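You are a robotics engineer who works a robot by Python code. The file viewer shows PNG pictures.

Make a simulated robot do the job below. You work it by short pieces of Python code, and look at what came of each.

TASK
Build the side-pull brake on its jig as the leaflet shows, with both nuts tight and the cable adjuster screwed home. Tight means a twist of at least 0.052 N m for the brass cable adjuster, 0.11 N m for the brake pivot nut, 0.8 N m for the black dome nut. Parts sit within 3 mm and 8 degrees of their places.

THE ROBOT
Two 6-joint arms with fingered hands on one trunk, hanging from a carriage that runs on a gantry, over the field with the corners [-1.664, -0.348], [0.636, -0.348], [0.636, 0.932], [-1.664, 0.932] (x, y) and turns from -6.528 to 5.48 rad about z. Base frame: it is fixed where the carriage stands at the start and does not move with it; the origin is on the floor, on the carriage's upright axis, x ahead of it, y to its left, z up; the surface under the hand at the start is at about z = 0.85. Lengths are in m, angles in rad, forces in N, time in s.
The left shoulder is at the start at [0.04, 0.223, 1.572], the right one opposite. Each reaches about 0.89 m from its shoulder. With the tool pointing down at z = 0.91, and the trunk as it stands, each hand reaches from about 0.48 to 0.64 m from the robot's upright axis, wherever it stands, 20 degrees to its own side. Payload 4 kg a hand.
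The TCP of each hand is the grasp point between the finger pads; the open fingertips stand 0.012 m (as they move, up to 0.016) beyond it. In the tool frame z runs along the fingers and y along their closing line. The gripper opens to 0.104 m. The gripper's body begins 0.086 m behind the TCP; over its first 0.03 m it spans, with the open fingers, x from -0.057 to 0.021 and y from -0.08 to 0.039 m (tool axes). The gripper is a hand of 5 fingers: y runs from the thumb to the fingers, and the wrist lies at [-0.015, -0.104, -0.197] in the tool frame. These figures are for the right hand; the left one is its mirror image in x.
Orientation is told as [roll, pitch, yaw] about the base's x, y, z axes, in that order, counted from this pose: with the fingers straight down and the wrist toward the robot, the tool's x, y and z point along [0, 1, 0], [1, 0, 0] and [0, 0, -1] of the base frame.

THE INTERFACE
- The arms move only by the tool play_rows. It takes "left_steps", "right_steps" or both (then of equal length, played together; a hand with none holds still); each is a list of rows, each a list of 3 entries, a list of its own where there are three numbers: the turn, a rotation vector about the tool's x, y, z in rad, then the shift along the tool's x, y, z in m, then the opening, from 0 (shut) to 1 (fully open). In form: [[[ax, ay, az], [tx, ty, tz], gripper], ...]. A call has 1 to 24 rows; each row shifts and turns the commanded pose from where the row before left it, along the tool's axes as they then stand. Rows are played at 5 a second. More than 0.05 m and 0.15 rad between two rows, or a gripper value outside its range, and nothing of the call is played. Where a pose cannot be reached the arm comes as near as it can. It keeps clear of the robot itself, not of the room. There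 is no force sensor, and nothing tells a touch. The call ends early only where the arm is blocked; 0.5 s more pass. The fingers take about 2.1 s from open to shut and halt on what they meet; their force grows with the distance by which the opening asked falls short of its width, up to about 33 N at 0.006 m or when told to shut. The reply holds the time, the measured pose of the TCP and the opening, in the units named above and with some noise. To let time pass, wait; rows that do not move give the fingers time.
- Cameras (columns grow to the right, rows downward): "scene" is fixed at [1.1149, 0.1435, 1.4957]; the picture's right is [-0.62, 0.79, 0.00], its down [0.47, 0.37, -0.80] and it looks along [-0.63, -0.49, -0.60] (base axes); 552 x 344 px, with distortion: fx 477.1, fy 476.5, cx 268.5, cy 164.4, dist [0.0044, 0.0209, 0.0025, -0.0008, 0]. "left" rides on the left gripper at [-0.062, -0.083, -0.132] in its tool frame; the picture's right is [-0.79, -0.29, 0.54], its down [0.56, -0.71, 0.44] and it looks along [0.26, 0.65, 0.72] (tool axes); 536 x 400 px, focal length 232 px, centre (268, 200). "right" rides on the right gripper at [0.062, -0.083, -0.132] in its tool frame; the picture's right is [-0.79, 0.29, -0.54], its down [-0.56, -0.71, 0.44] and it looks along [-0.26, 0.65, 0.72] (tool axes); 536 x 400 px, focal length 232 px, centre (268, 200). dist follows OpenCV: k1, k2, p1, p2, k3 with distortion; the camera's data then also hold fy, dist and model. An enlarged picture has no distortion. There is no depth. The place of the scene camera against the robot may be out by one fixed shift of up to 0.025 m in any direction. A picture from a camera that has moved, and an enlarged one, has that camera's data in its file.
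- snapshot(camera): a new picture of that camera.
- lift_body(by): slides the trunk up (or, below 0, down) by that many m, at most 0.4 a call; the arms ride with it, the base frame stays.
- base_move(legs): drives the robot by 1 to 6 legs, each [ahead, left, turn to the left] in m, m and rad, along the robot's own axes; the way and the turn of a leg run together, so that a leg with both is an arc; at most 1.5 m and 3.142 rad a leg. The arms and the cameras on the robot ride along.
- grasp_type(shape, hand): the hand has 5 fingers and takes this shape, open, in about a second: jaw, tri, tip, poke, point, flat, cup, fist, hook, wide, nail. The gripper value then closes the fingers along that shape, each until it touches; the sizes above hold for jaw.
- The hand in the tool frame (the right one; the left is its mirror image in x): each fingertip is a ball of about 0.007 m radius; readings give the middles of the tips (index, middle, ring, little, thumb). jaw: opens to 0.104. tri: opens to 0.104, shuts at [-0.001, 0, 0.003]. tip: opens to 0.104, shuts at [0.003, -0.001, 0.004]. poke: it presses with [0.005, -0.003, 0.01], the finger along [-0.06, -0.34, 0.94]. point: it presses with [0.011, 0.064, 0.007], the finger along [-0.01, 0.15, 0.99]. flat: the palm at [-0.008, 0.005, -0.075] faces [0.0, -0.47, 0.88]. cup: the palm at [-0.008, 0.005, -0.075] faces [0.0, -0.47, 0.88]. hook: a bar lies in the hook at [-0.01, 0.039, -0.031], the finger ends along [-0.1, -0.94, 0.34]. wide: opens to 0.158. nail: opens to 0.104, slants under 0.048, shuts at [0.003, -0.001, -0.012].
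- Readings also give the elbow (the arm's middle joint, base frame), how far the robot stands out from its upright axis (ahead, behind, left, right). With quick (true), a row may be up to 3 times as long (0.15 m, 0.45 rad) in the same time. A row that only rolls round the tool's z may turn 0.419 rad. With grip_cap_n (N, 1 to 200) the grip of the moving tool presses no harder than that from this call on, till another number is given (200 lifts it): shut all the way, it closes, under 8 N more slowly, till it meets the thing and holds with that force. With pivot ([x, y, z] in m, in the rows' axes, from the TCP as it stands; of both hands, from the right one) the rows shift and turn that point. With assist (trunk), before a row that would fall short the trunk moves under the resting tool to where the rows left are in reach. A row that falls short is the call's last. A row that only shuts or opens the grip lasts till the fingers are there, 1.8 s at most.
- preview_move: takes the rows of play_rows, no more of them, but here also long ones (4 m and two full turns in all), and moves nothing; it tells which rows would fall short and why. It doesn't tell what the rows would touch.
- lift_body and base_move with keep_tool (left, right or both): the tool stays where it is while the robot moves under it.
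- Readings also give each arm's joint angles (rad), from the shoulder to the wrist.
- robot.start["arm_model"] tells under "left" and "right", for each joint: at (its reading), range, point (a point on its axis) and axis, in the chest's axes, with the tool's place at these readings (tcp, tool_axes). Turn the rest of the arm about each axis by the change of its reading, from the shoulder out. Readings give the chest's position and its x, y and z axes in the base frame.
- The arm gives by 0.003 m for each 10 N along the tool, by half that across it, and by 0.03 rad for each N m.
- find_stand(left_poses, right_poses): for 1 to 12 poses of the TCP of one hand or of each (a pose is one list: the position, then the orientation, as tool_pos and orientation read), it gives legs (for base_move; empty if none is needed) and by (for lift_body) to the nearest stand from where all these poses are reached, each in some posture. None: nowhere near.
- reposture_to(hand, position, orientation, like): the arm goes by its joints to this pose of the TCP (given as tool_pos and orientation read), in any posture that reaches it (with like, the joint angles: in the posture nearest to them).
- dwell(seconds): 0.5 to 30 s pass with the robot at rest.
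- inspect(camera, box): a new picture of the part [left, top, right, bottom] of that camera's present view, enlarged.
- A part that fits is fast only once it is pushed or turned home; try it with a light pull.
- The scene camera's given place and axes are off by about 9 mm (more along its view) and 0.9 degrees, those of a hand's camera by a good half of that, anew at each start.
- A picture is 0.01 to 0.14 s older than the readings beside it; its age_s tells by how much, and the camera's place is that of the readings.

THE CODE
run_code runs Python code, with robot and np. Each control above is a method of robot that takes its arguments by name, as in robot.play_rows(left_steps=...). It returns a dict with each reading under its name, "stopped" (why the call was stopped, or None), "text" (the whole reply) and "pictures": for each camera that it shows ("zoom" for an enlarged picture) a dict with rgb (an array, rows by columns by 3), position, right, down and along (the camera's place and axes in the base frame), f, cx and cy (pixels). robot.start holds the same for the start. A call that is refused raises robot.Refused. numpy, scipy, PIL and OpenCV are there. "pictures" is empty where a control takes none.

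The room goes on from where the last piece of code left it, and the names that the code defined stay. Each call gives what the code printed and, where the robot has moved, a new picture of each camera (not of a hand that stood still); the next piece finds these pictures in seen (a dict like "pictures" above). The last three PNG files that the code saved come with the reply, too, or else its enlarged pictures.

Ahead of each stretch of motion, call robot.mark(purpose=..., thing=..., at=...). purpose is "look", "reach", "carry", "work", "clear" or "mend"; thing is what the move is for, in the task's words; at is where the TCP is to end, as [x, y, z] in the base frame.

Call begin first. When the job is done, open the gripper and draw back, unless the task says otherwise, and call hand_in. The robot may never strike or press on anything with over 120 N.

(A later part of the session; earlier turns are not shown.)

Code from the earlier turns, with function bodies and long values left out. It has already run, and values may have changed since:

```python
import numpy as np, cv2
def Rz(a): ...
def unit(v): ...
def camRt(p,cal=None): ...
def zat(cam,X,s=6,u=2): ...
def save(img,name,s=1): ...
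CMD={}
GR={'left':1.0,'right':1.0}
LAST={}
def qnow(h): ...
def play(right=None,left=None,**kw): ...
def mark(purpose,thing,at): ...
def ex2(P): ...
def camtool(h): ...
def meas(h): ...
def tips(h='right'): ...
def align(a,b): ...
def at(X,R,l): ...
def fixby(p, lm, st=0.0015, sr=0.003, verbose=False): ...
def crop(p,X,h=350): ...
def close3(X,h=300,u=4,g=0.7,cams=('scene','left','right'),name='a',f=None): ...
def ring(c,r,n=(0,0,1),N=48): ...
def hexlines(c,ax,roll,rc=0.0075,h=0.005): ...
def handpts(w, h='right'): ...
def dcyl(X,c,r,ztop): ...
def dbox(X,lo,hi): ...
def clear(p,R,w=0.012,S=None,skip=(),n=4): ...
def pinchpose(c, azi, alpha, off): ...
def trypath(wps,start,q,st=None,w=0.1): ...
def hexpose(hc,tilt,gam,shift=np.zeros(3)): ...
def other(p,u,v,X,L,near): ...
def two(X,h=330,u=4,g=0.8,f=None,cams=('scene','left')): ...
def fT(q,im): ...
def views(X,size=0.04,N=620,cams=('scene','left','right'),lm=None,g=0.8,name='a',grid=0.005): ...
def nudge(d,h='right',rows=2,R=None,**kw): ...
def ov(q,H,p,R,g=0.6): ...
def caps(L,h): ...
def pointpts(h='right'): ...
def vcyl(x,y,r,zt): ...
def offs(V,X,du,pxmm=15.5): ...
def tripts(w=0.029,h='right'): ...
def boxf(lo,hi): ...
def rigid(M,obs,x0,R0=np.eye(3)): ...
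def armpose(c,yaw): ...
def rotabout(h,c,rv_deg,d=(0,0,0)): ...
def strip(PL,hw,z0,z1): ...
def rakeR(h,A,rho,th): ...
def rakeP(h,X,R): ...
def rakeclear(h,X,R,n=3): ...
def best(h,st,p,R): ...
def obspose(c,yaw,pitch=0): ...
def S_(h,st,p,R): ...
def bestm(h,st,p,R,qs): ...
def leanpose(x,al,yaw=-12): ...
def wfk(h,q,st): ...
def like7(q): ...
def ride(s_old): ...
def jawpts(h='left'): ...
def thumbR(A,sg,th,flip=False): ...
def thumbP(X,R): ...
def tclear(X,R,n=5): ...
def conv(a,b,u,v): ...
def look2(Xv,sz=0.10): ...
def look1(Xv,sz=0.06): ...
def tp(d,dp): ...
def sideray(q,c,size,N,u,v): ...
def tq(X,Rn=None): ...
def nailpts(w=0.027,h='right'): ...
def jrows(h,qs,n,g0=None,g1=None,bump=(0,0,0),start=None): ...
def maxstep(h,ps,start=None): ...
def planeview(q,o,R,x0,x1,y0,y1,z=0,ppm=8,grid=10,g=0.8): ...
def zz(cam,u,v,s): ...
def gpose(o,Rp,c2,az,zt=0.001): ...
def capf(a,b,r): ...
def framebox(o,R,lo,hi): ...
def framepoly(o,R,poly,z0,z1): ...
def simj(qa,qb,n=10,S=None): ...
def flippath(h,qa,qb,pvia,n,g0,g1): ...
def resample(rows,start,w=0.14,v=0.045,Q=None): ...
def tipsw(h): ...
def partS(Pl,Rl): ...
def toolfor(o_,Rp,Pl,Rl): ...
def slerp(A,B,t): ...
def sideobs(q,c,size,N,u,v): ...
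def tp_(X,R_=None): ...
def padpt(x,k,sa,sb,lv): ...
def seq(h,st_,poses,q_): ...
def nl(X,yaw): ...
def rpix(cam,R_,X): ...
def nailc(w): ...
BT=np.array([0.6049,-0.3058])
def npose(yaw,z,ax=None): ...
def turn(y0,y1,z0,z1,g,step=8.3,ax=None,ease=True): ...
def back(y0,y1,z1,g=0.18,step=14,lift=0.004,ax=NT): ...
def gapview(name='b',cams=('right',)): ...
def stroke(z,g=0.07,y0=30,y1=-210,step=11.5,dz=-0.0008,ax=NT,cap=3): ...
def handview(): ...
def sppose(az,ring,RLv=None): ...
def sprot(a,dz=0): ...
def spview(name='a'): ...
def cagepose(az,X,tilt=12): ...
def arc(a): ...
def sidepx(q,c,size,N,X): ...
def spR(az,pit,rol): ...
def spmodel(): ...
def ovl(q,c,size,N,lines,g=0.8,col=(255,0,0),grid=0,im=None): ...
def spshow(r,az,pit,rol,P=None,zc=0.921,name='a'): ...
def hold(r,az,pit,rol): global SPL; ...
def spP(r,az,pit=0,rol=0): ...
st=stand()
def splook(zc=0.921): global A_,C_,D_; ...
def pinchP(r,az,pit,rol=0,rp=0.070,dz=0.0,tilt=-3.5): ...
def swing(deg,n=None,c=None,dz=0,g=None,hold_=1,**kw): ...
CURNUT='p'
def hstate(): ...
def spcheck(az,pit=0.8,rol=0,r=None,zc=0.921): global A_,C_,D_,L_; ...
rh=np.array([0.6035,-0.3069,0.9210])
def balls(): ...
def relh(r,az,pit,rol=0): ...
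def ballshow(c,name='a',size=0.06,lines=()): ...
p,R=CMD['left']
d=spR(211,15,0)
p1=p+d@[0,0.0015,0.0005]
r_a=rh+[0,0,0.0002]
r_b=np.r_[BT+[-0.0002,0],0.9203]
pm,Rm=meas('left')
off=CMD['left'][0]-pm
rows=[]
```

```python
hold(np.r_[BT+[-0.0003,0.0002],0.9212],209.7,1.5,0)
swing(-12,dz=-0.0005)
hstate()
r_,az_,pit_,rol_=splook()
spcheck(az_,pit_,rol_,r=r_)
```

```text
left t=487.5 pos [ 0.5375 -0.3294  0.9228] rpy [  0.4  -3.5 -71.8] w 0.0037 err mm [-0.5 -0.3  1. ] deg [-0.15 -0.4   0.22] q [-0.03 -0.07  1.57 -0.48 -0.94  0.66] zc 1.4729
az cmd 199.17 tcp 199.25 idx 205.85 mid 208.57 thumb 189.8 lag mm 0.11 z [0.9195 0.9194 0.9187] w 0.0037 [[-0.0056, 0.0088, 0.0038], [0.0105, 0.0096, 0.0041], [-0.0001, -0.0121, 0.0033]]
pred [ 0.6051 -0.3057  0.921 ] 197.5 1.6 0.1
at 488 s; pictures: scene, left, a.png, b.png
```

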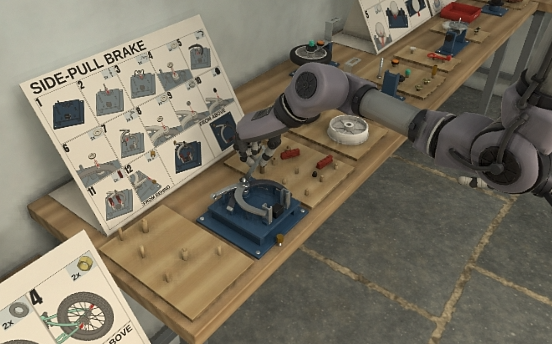

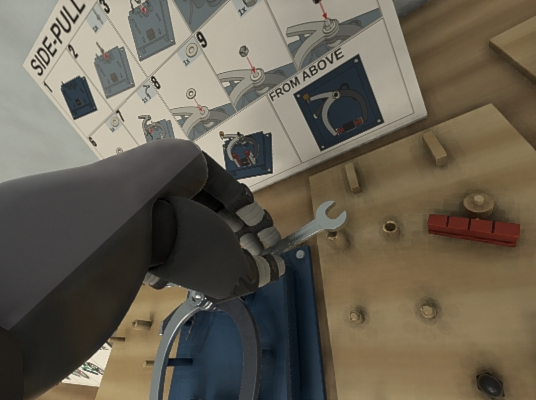

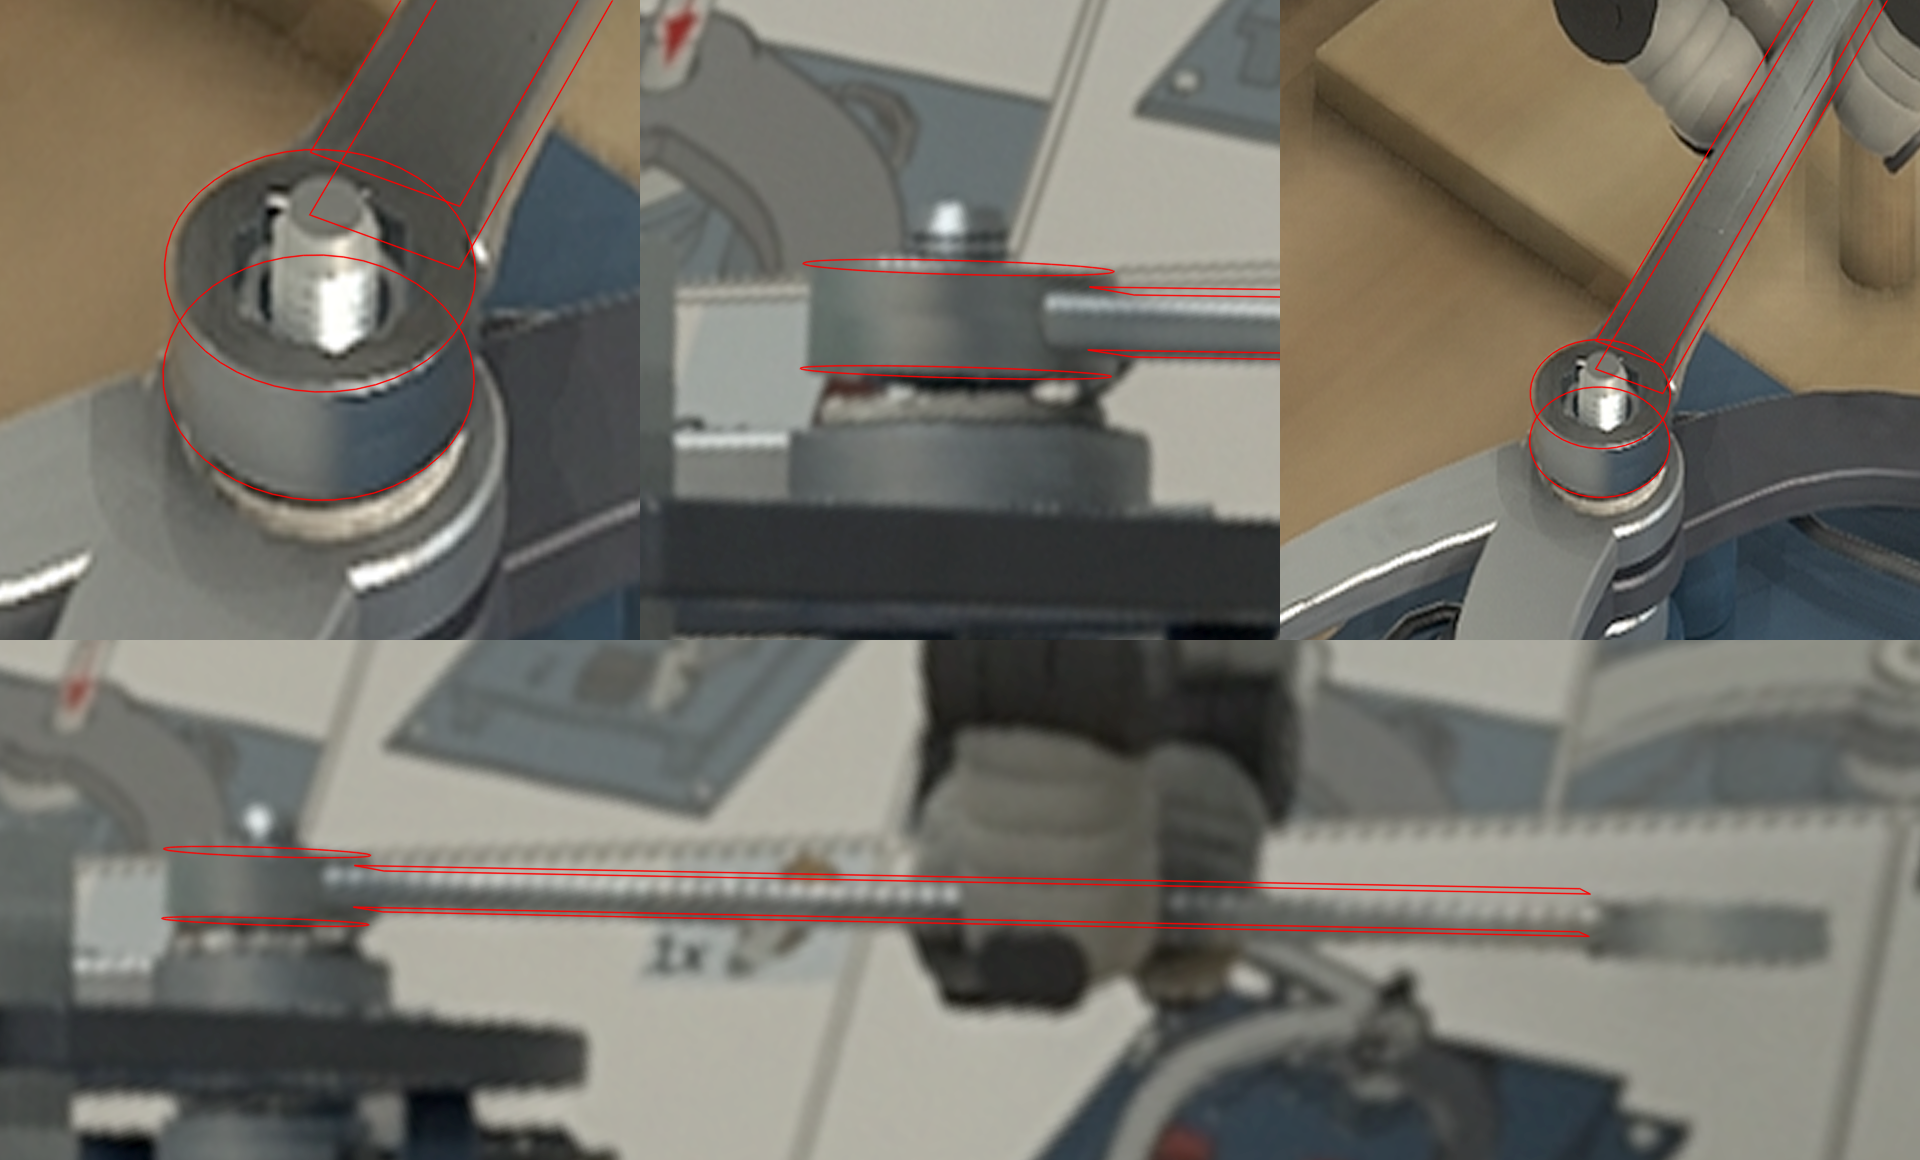

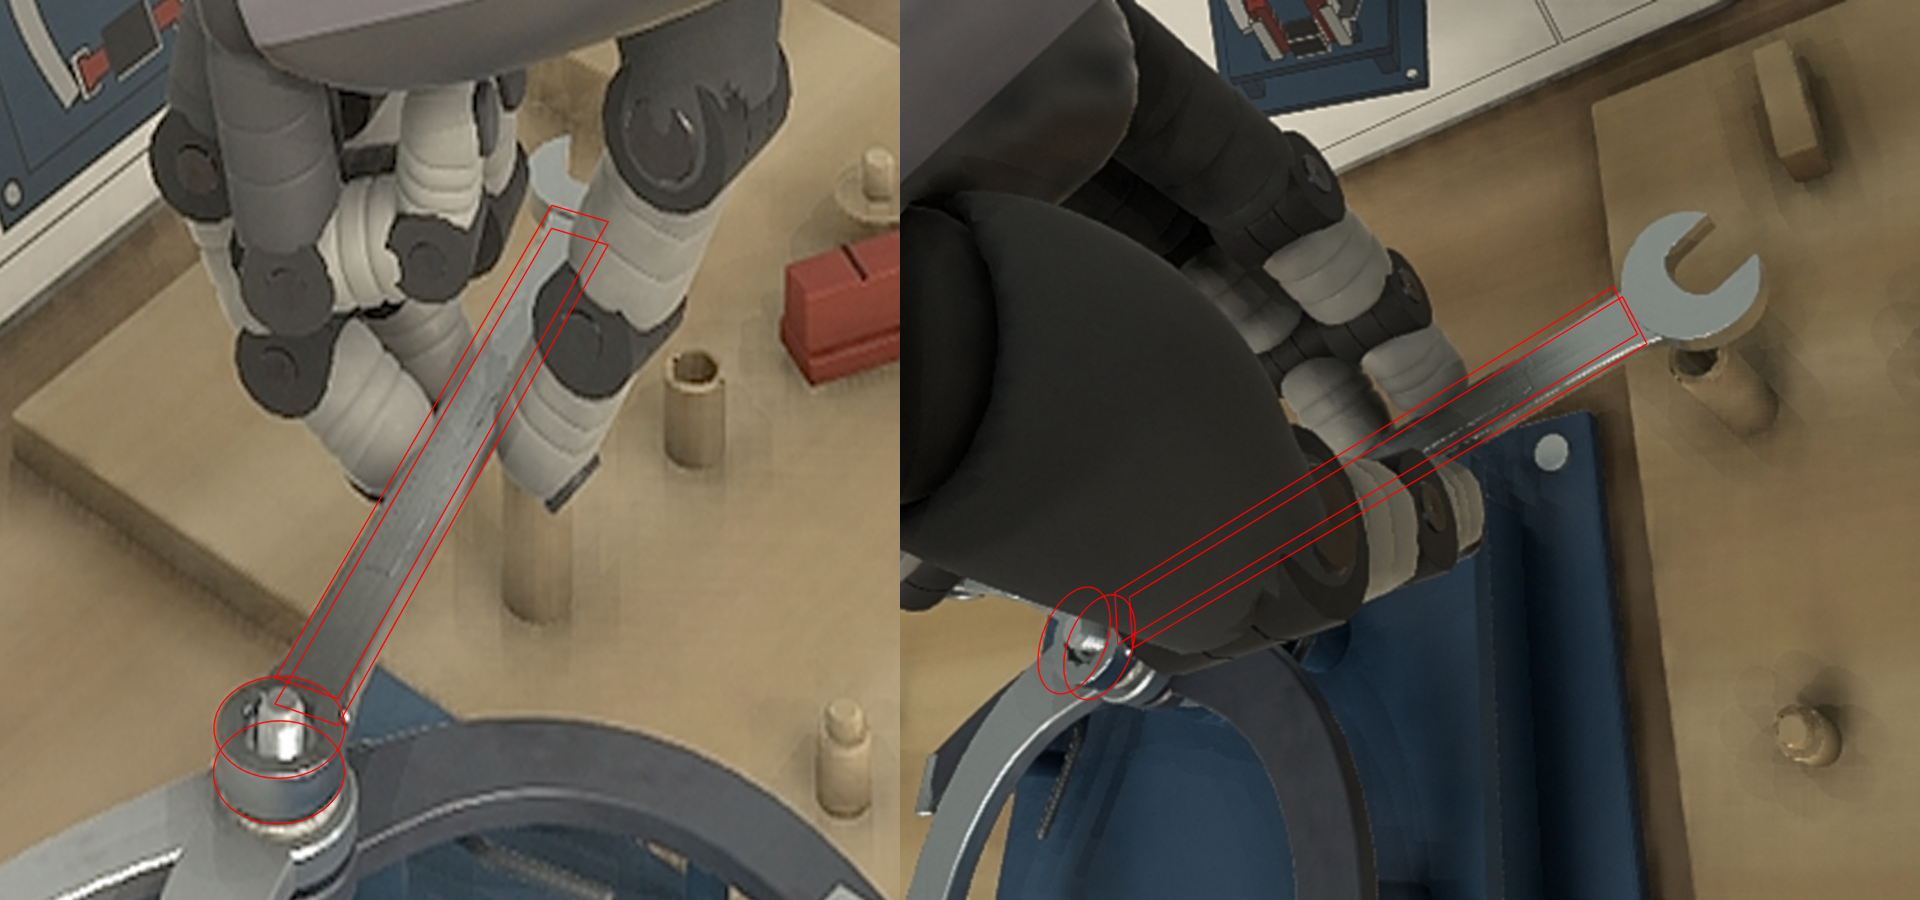

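```python
swing(-15)
hstate()
r_,az_,pit_,rol_=splook()
spcheck(az_,pit_,rol_,r=r_)
print(clear(*meas('left'),S=tripts(0.007,'left'),skip=('spanner',)))
```

```text
left t=488.7 pos [ 0.5331 -0.3108  0.9235] rpy [  0.1  -3.4 -86.8] w 0.0033 err mm [-1.2  0.1  1.7] deg [-0.17 -0.04  0.15] q [-0.1  -0.02  1.69 -0.23 -0.9   0.32] zc 1.4729
az cmd 184.17 tcp 184.02 idx 190.57 mid 193.22 thumb 174.64 lag mm -0.18 z [0.9202 0.92   0.9195] w 0.0033 [[-0.0056, 0.0088, 0.0038], [0.0105, 0.0096, 0.0041], [-0.0001, -0.0121, 0.0033]]
pred [ 0.6045 -0.3056  0.9213] 182.5 1.3 0.0
[(28.1, 'darkarm', 26), (31.2, 'plate', 13), (33.1, 'postR', 13), (34.8, 'rails', 13)]
at 489 s; pictures: scene, left, a.png, b.png
```

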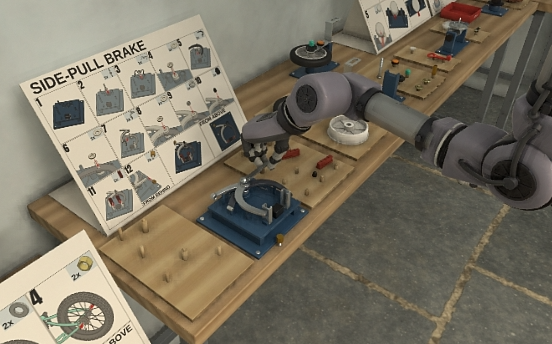

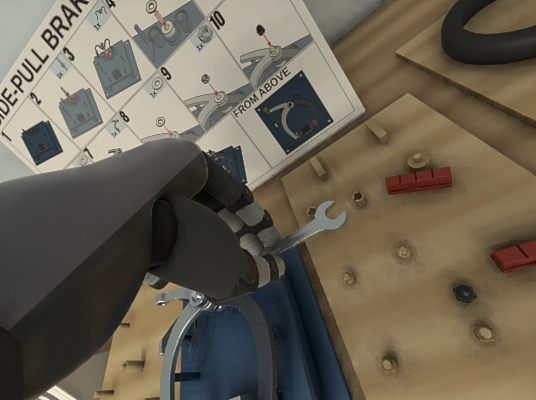

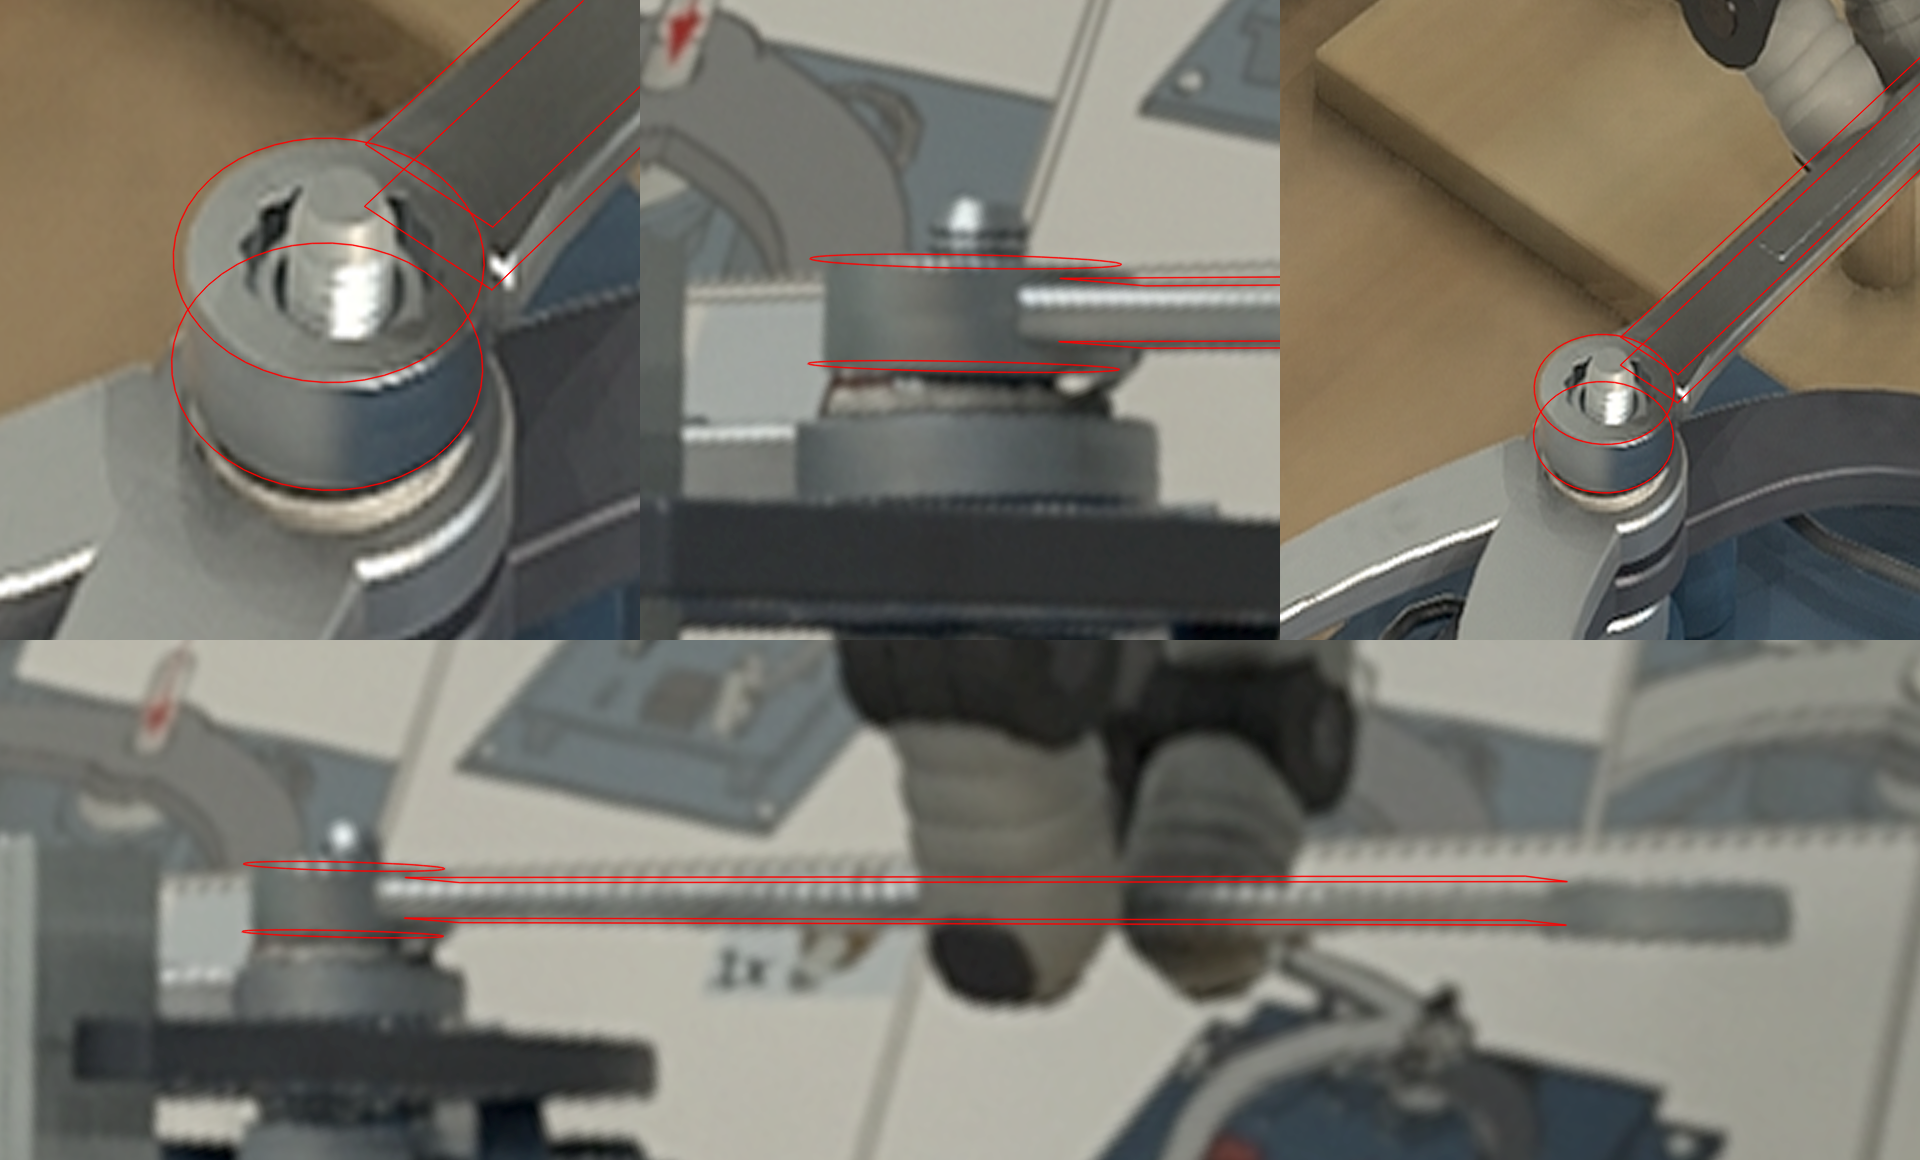

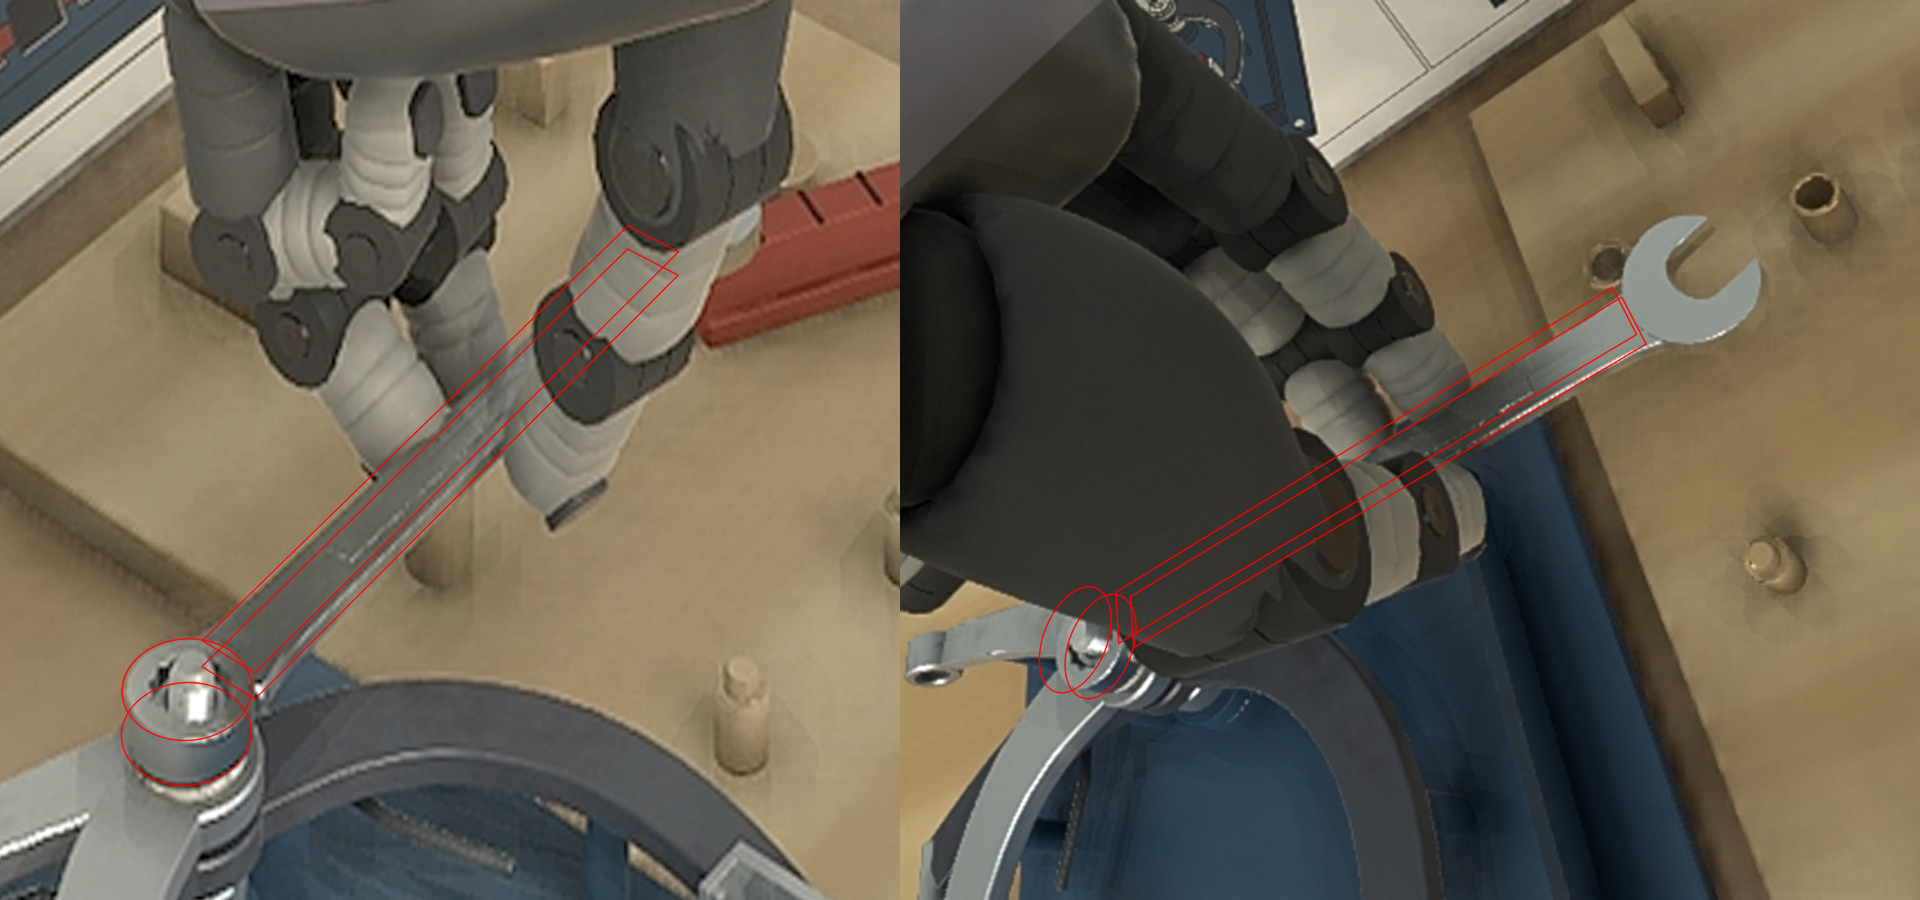

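```python
def swing2(deg,d=(0,0,0),n=None,hold_=1,**kw):
    p,R=CMD['left']; c=np.r_[BT,0]; n=n or max(2,int(np.ceil(abs(deg)/4))); rows=[]
    for t in np.r_[np.linspace(0,1,n+1)[1:],[1]*hold_]:
        Q=Rz(np.radians(deg*t)); rows.append((c+Q@(p-c)+np.array(d)*0.001*min(1,2*t),Q@R,GR['left']))
    mark('work','brake pivot nut' if CURNUT=='p' else 'black dome nut',rows[-1][0]); play(left=rows,**kw)
pm,Rm=meas('left'); ps=[(np.r_[BT,0]+Rz(np.radians(-a))@(pm-np.r_[BT,0]),Rz(np.radians(-a))@Rm) for a in (15,30,45,55)]
for (m,qq),pp in zip(seq('left',st,ps,qnow('left')),ps): print(round(m,2),qq.round(2),clear(*pp,S=tripts(0.007,'left'),skip=('spanner',)))
swing2(-15,(1.0,0,-0.6))
hstate()
r_,az_,pit_,rol_=splook()
spcheck(az_,pit_,rol_,r=r_)
```

```text
0.23 [-0.16  0.06  1.78  0.05 -0.91  0.01] [(17.8, 'darkarm', 26), (24.5, 'pinD', 26), (31.5, 'plate', 13), (33.7, 'postR', 13)]
0.35 [-0.2   0.17  1.84  0.35 -0.95 -0.27] [(8.5, 'darkarm', 26), (14.8, 'pinD', 26), (29.2, 'holderR', 29), (29.9, 'plate', 26)]
0.49 [-0.23  0.31  1.86  0.64 -0.99 -0.53] [(3.6, 'darkarm', 26), (11.8, 'holderR', 28), (13.5, 'pinD', 13), (28.8, 'stopR', 26)]
0.57 [-0.22  0.4   1.85  0.82 -1.04 -0.71] [(0.4, 'holderR', 27), (3.6, 'darkarm', 26), (10.6, 'pinD', 13), (23.9, 'block', 26)]
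left t=490.1 pos [ 0.5358 -0.2923  0.9245] rpy [   0.2   -3.2 -101.6] w 0.0033 err mm [-0.5  0.2  3.3] deg [-0.01 -0.05  0.41] q [-0.16  0.06  1.78  0.05 -0.92  0.02] zc 1.4729
az cmd 169.01 tcp 168.93 idx 175.64 mid 178.3 thumb 159.34 lag mm -0.1 z [0.9212 0.921  0.9205] w 0.0033 [[-0.0056, 0.0088, 0.0038], [0.0105, 0.0096, 0.0041], [-0.0001, -0.0121, 0.0033]]
pred [ 0.6062 -0.3054  0.9224] 167.7 1.3 -0.1
at 490 s; pictures: scene, left, a.png, b.png
```

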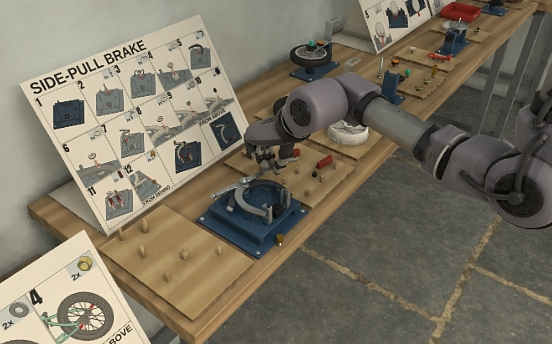

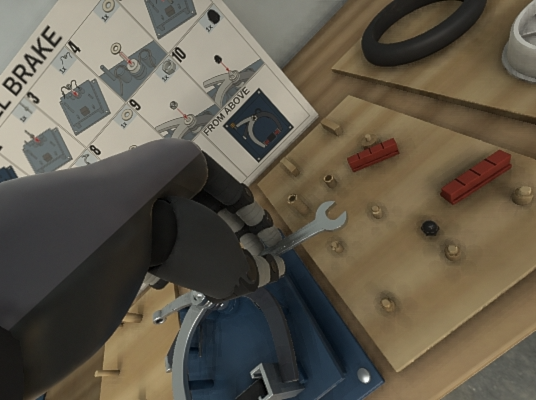

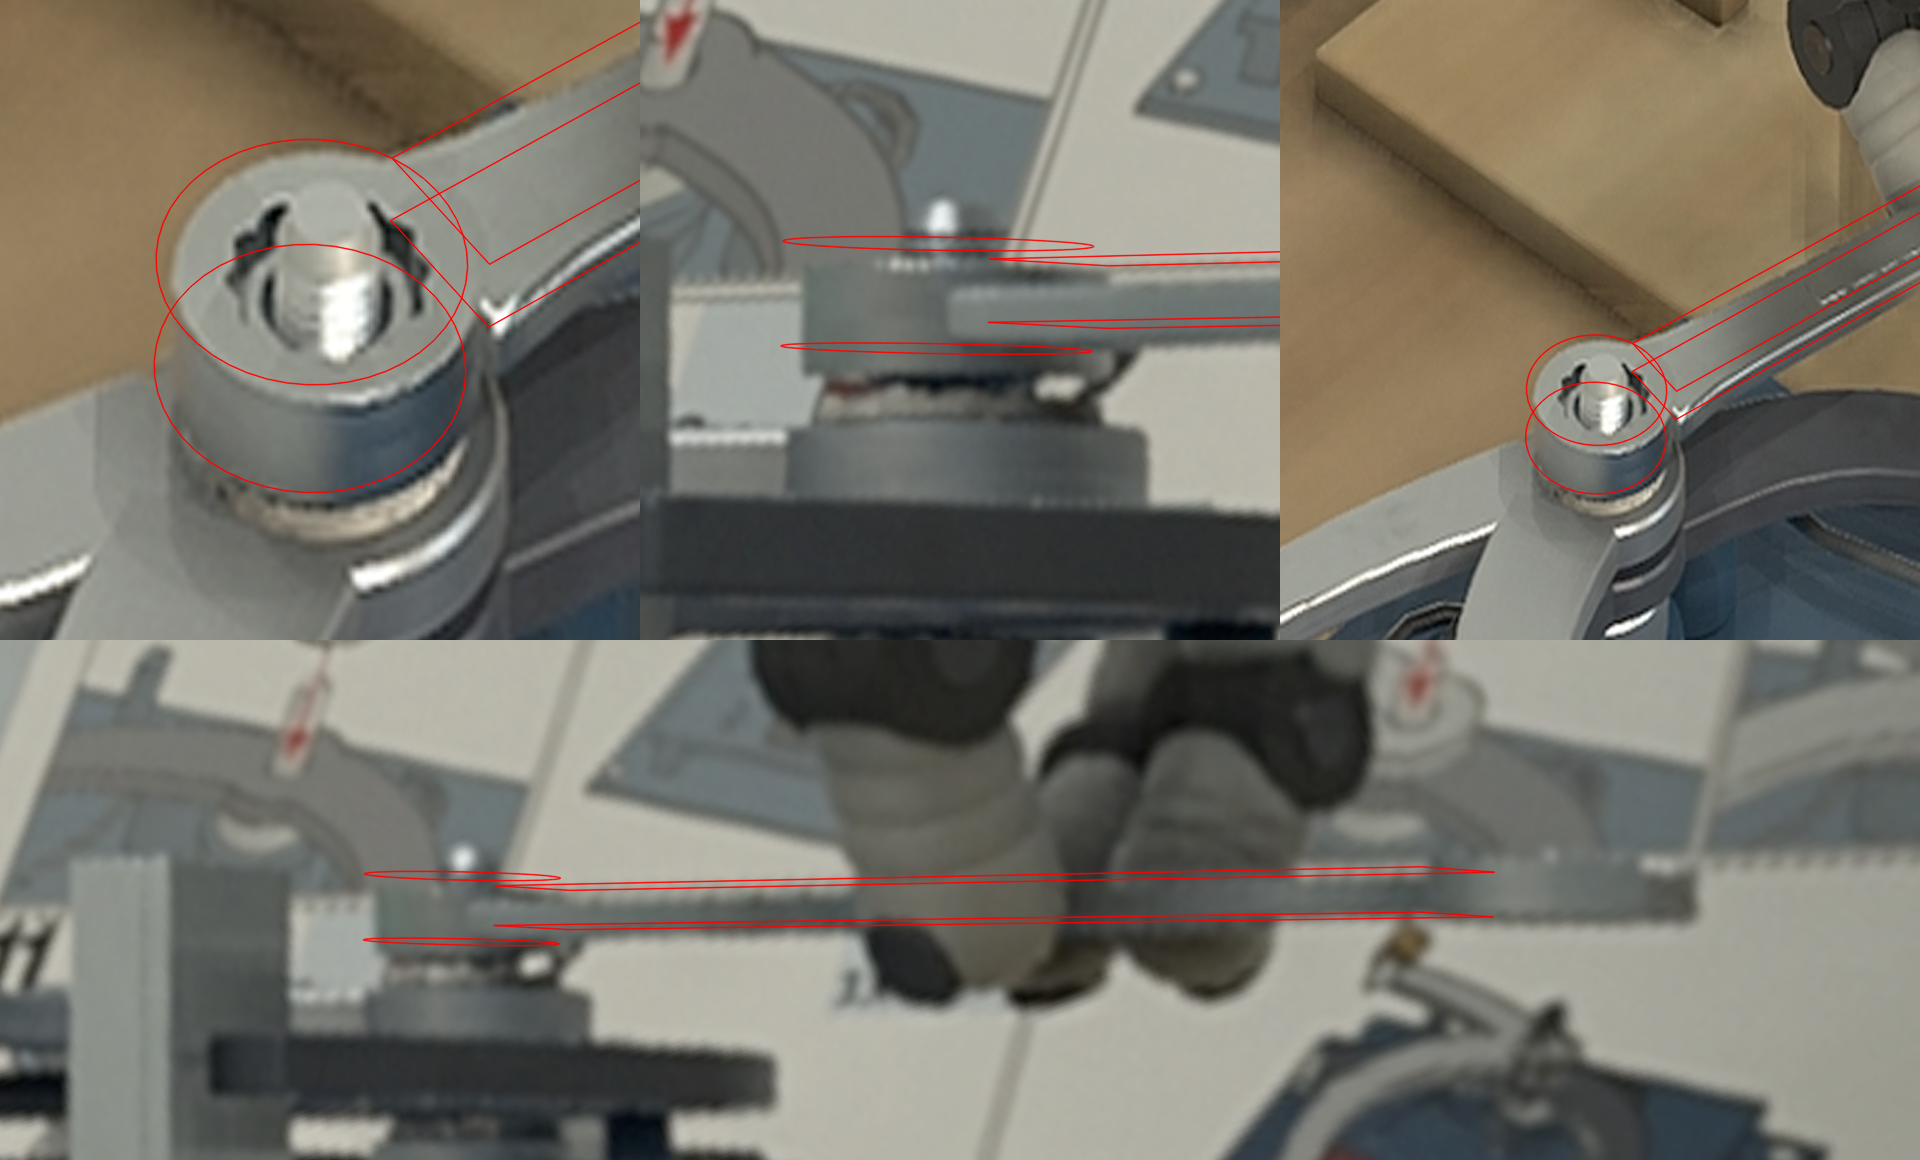

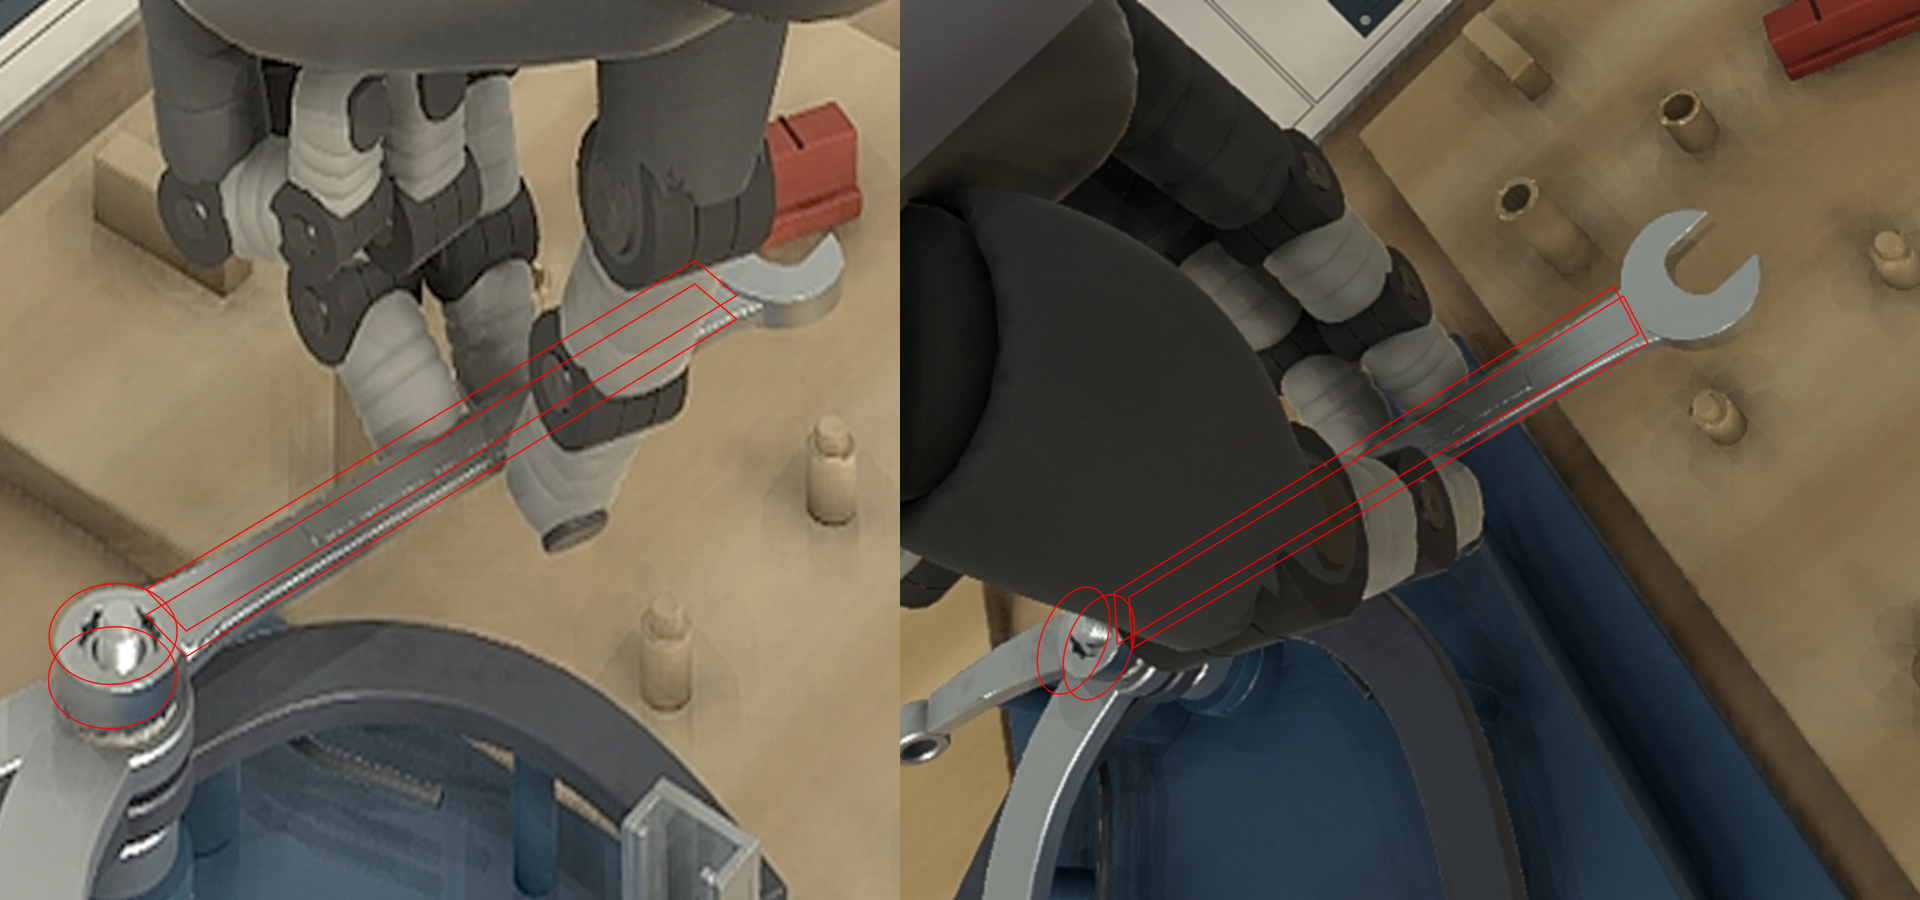

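```python
swing2(-15,(0,0,-0.3))
hstate()
r_,az_,pit_,rol_=splook()
spcheck(az_,pit_,rol_,r=r_)
```

```text
left t=491.3 pos [ 0.5415 -0.2745  0.9231] rpy [   0.3   -3.2 -116.9] w 0.0043 err mm [-0.6  0.7  2.2] deg [-0.06 -0.25  0.13] q [-0.2   0.18  1.84  0.35 -0.95 -0.27] zc 1.4729
az cmd 154.01 tcp 153.69 idx 160.37 mid 161.93 thumb 144.13 lag mm -0.4 z [0.9198 0.9188 0.9191] w 0.0043 [[-0.0056, 0.0088, 0.0038], [0.0097, 0.0085, 0.0049], [-0.0001, -0.0121, 0.0033]]
pred [ 0.606  -0.3056  0.9213] 152.4 1.5 -0.2
at 491 s; pictures: scene, left, a.png, b.png
```

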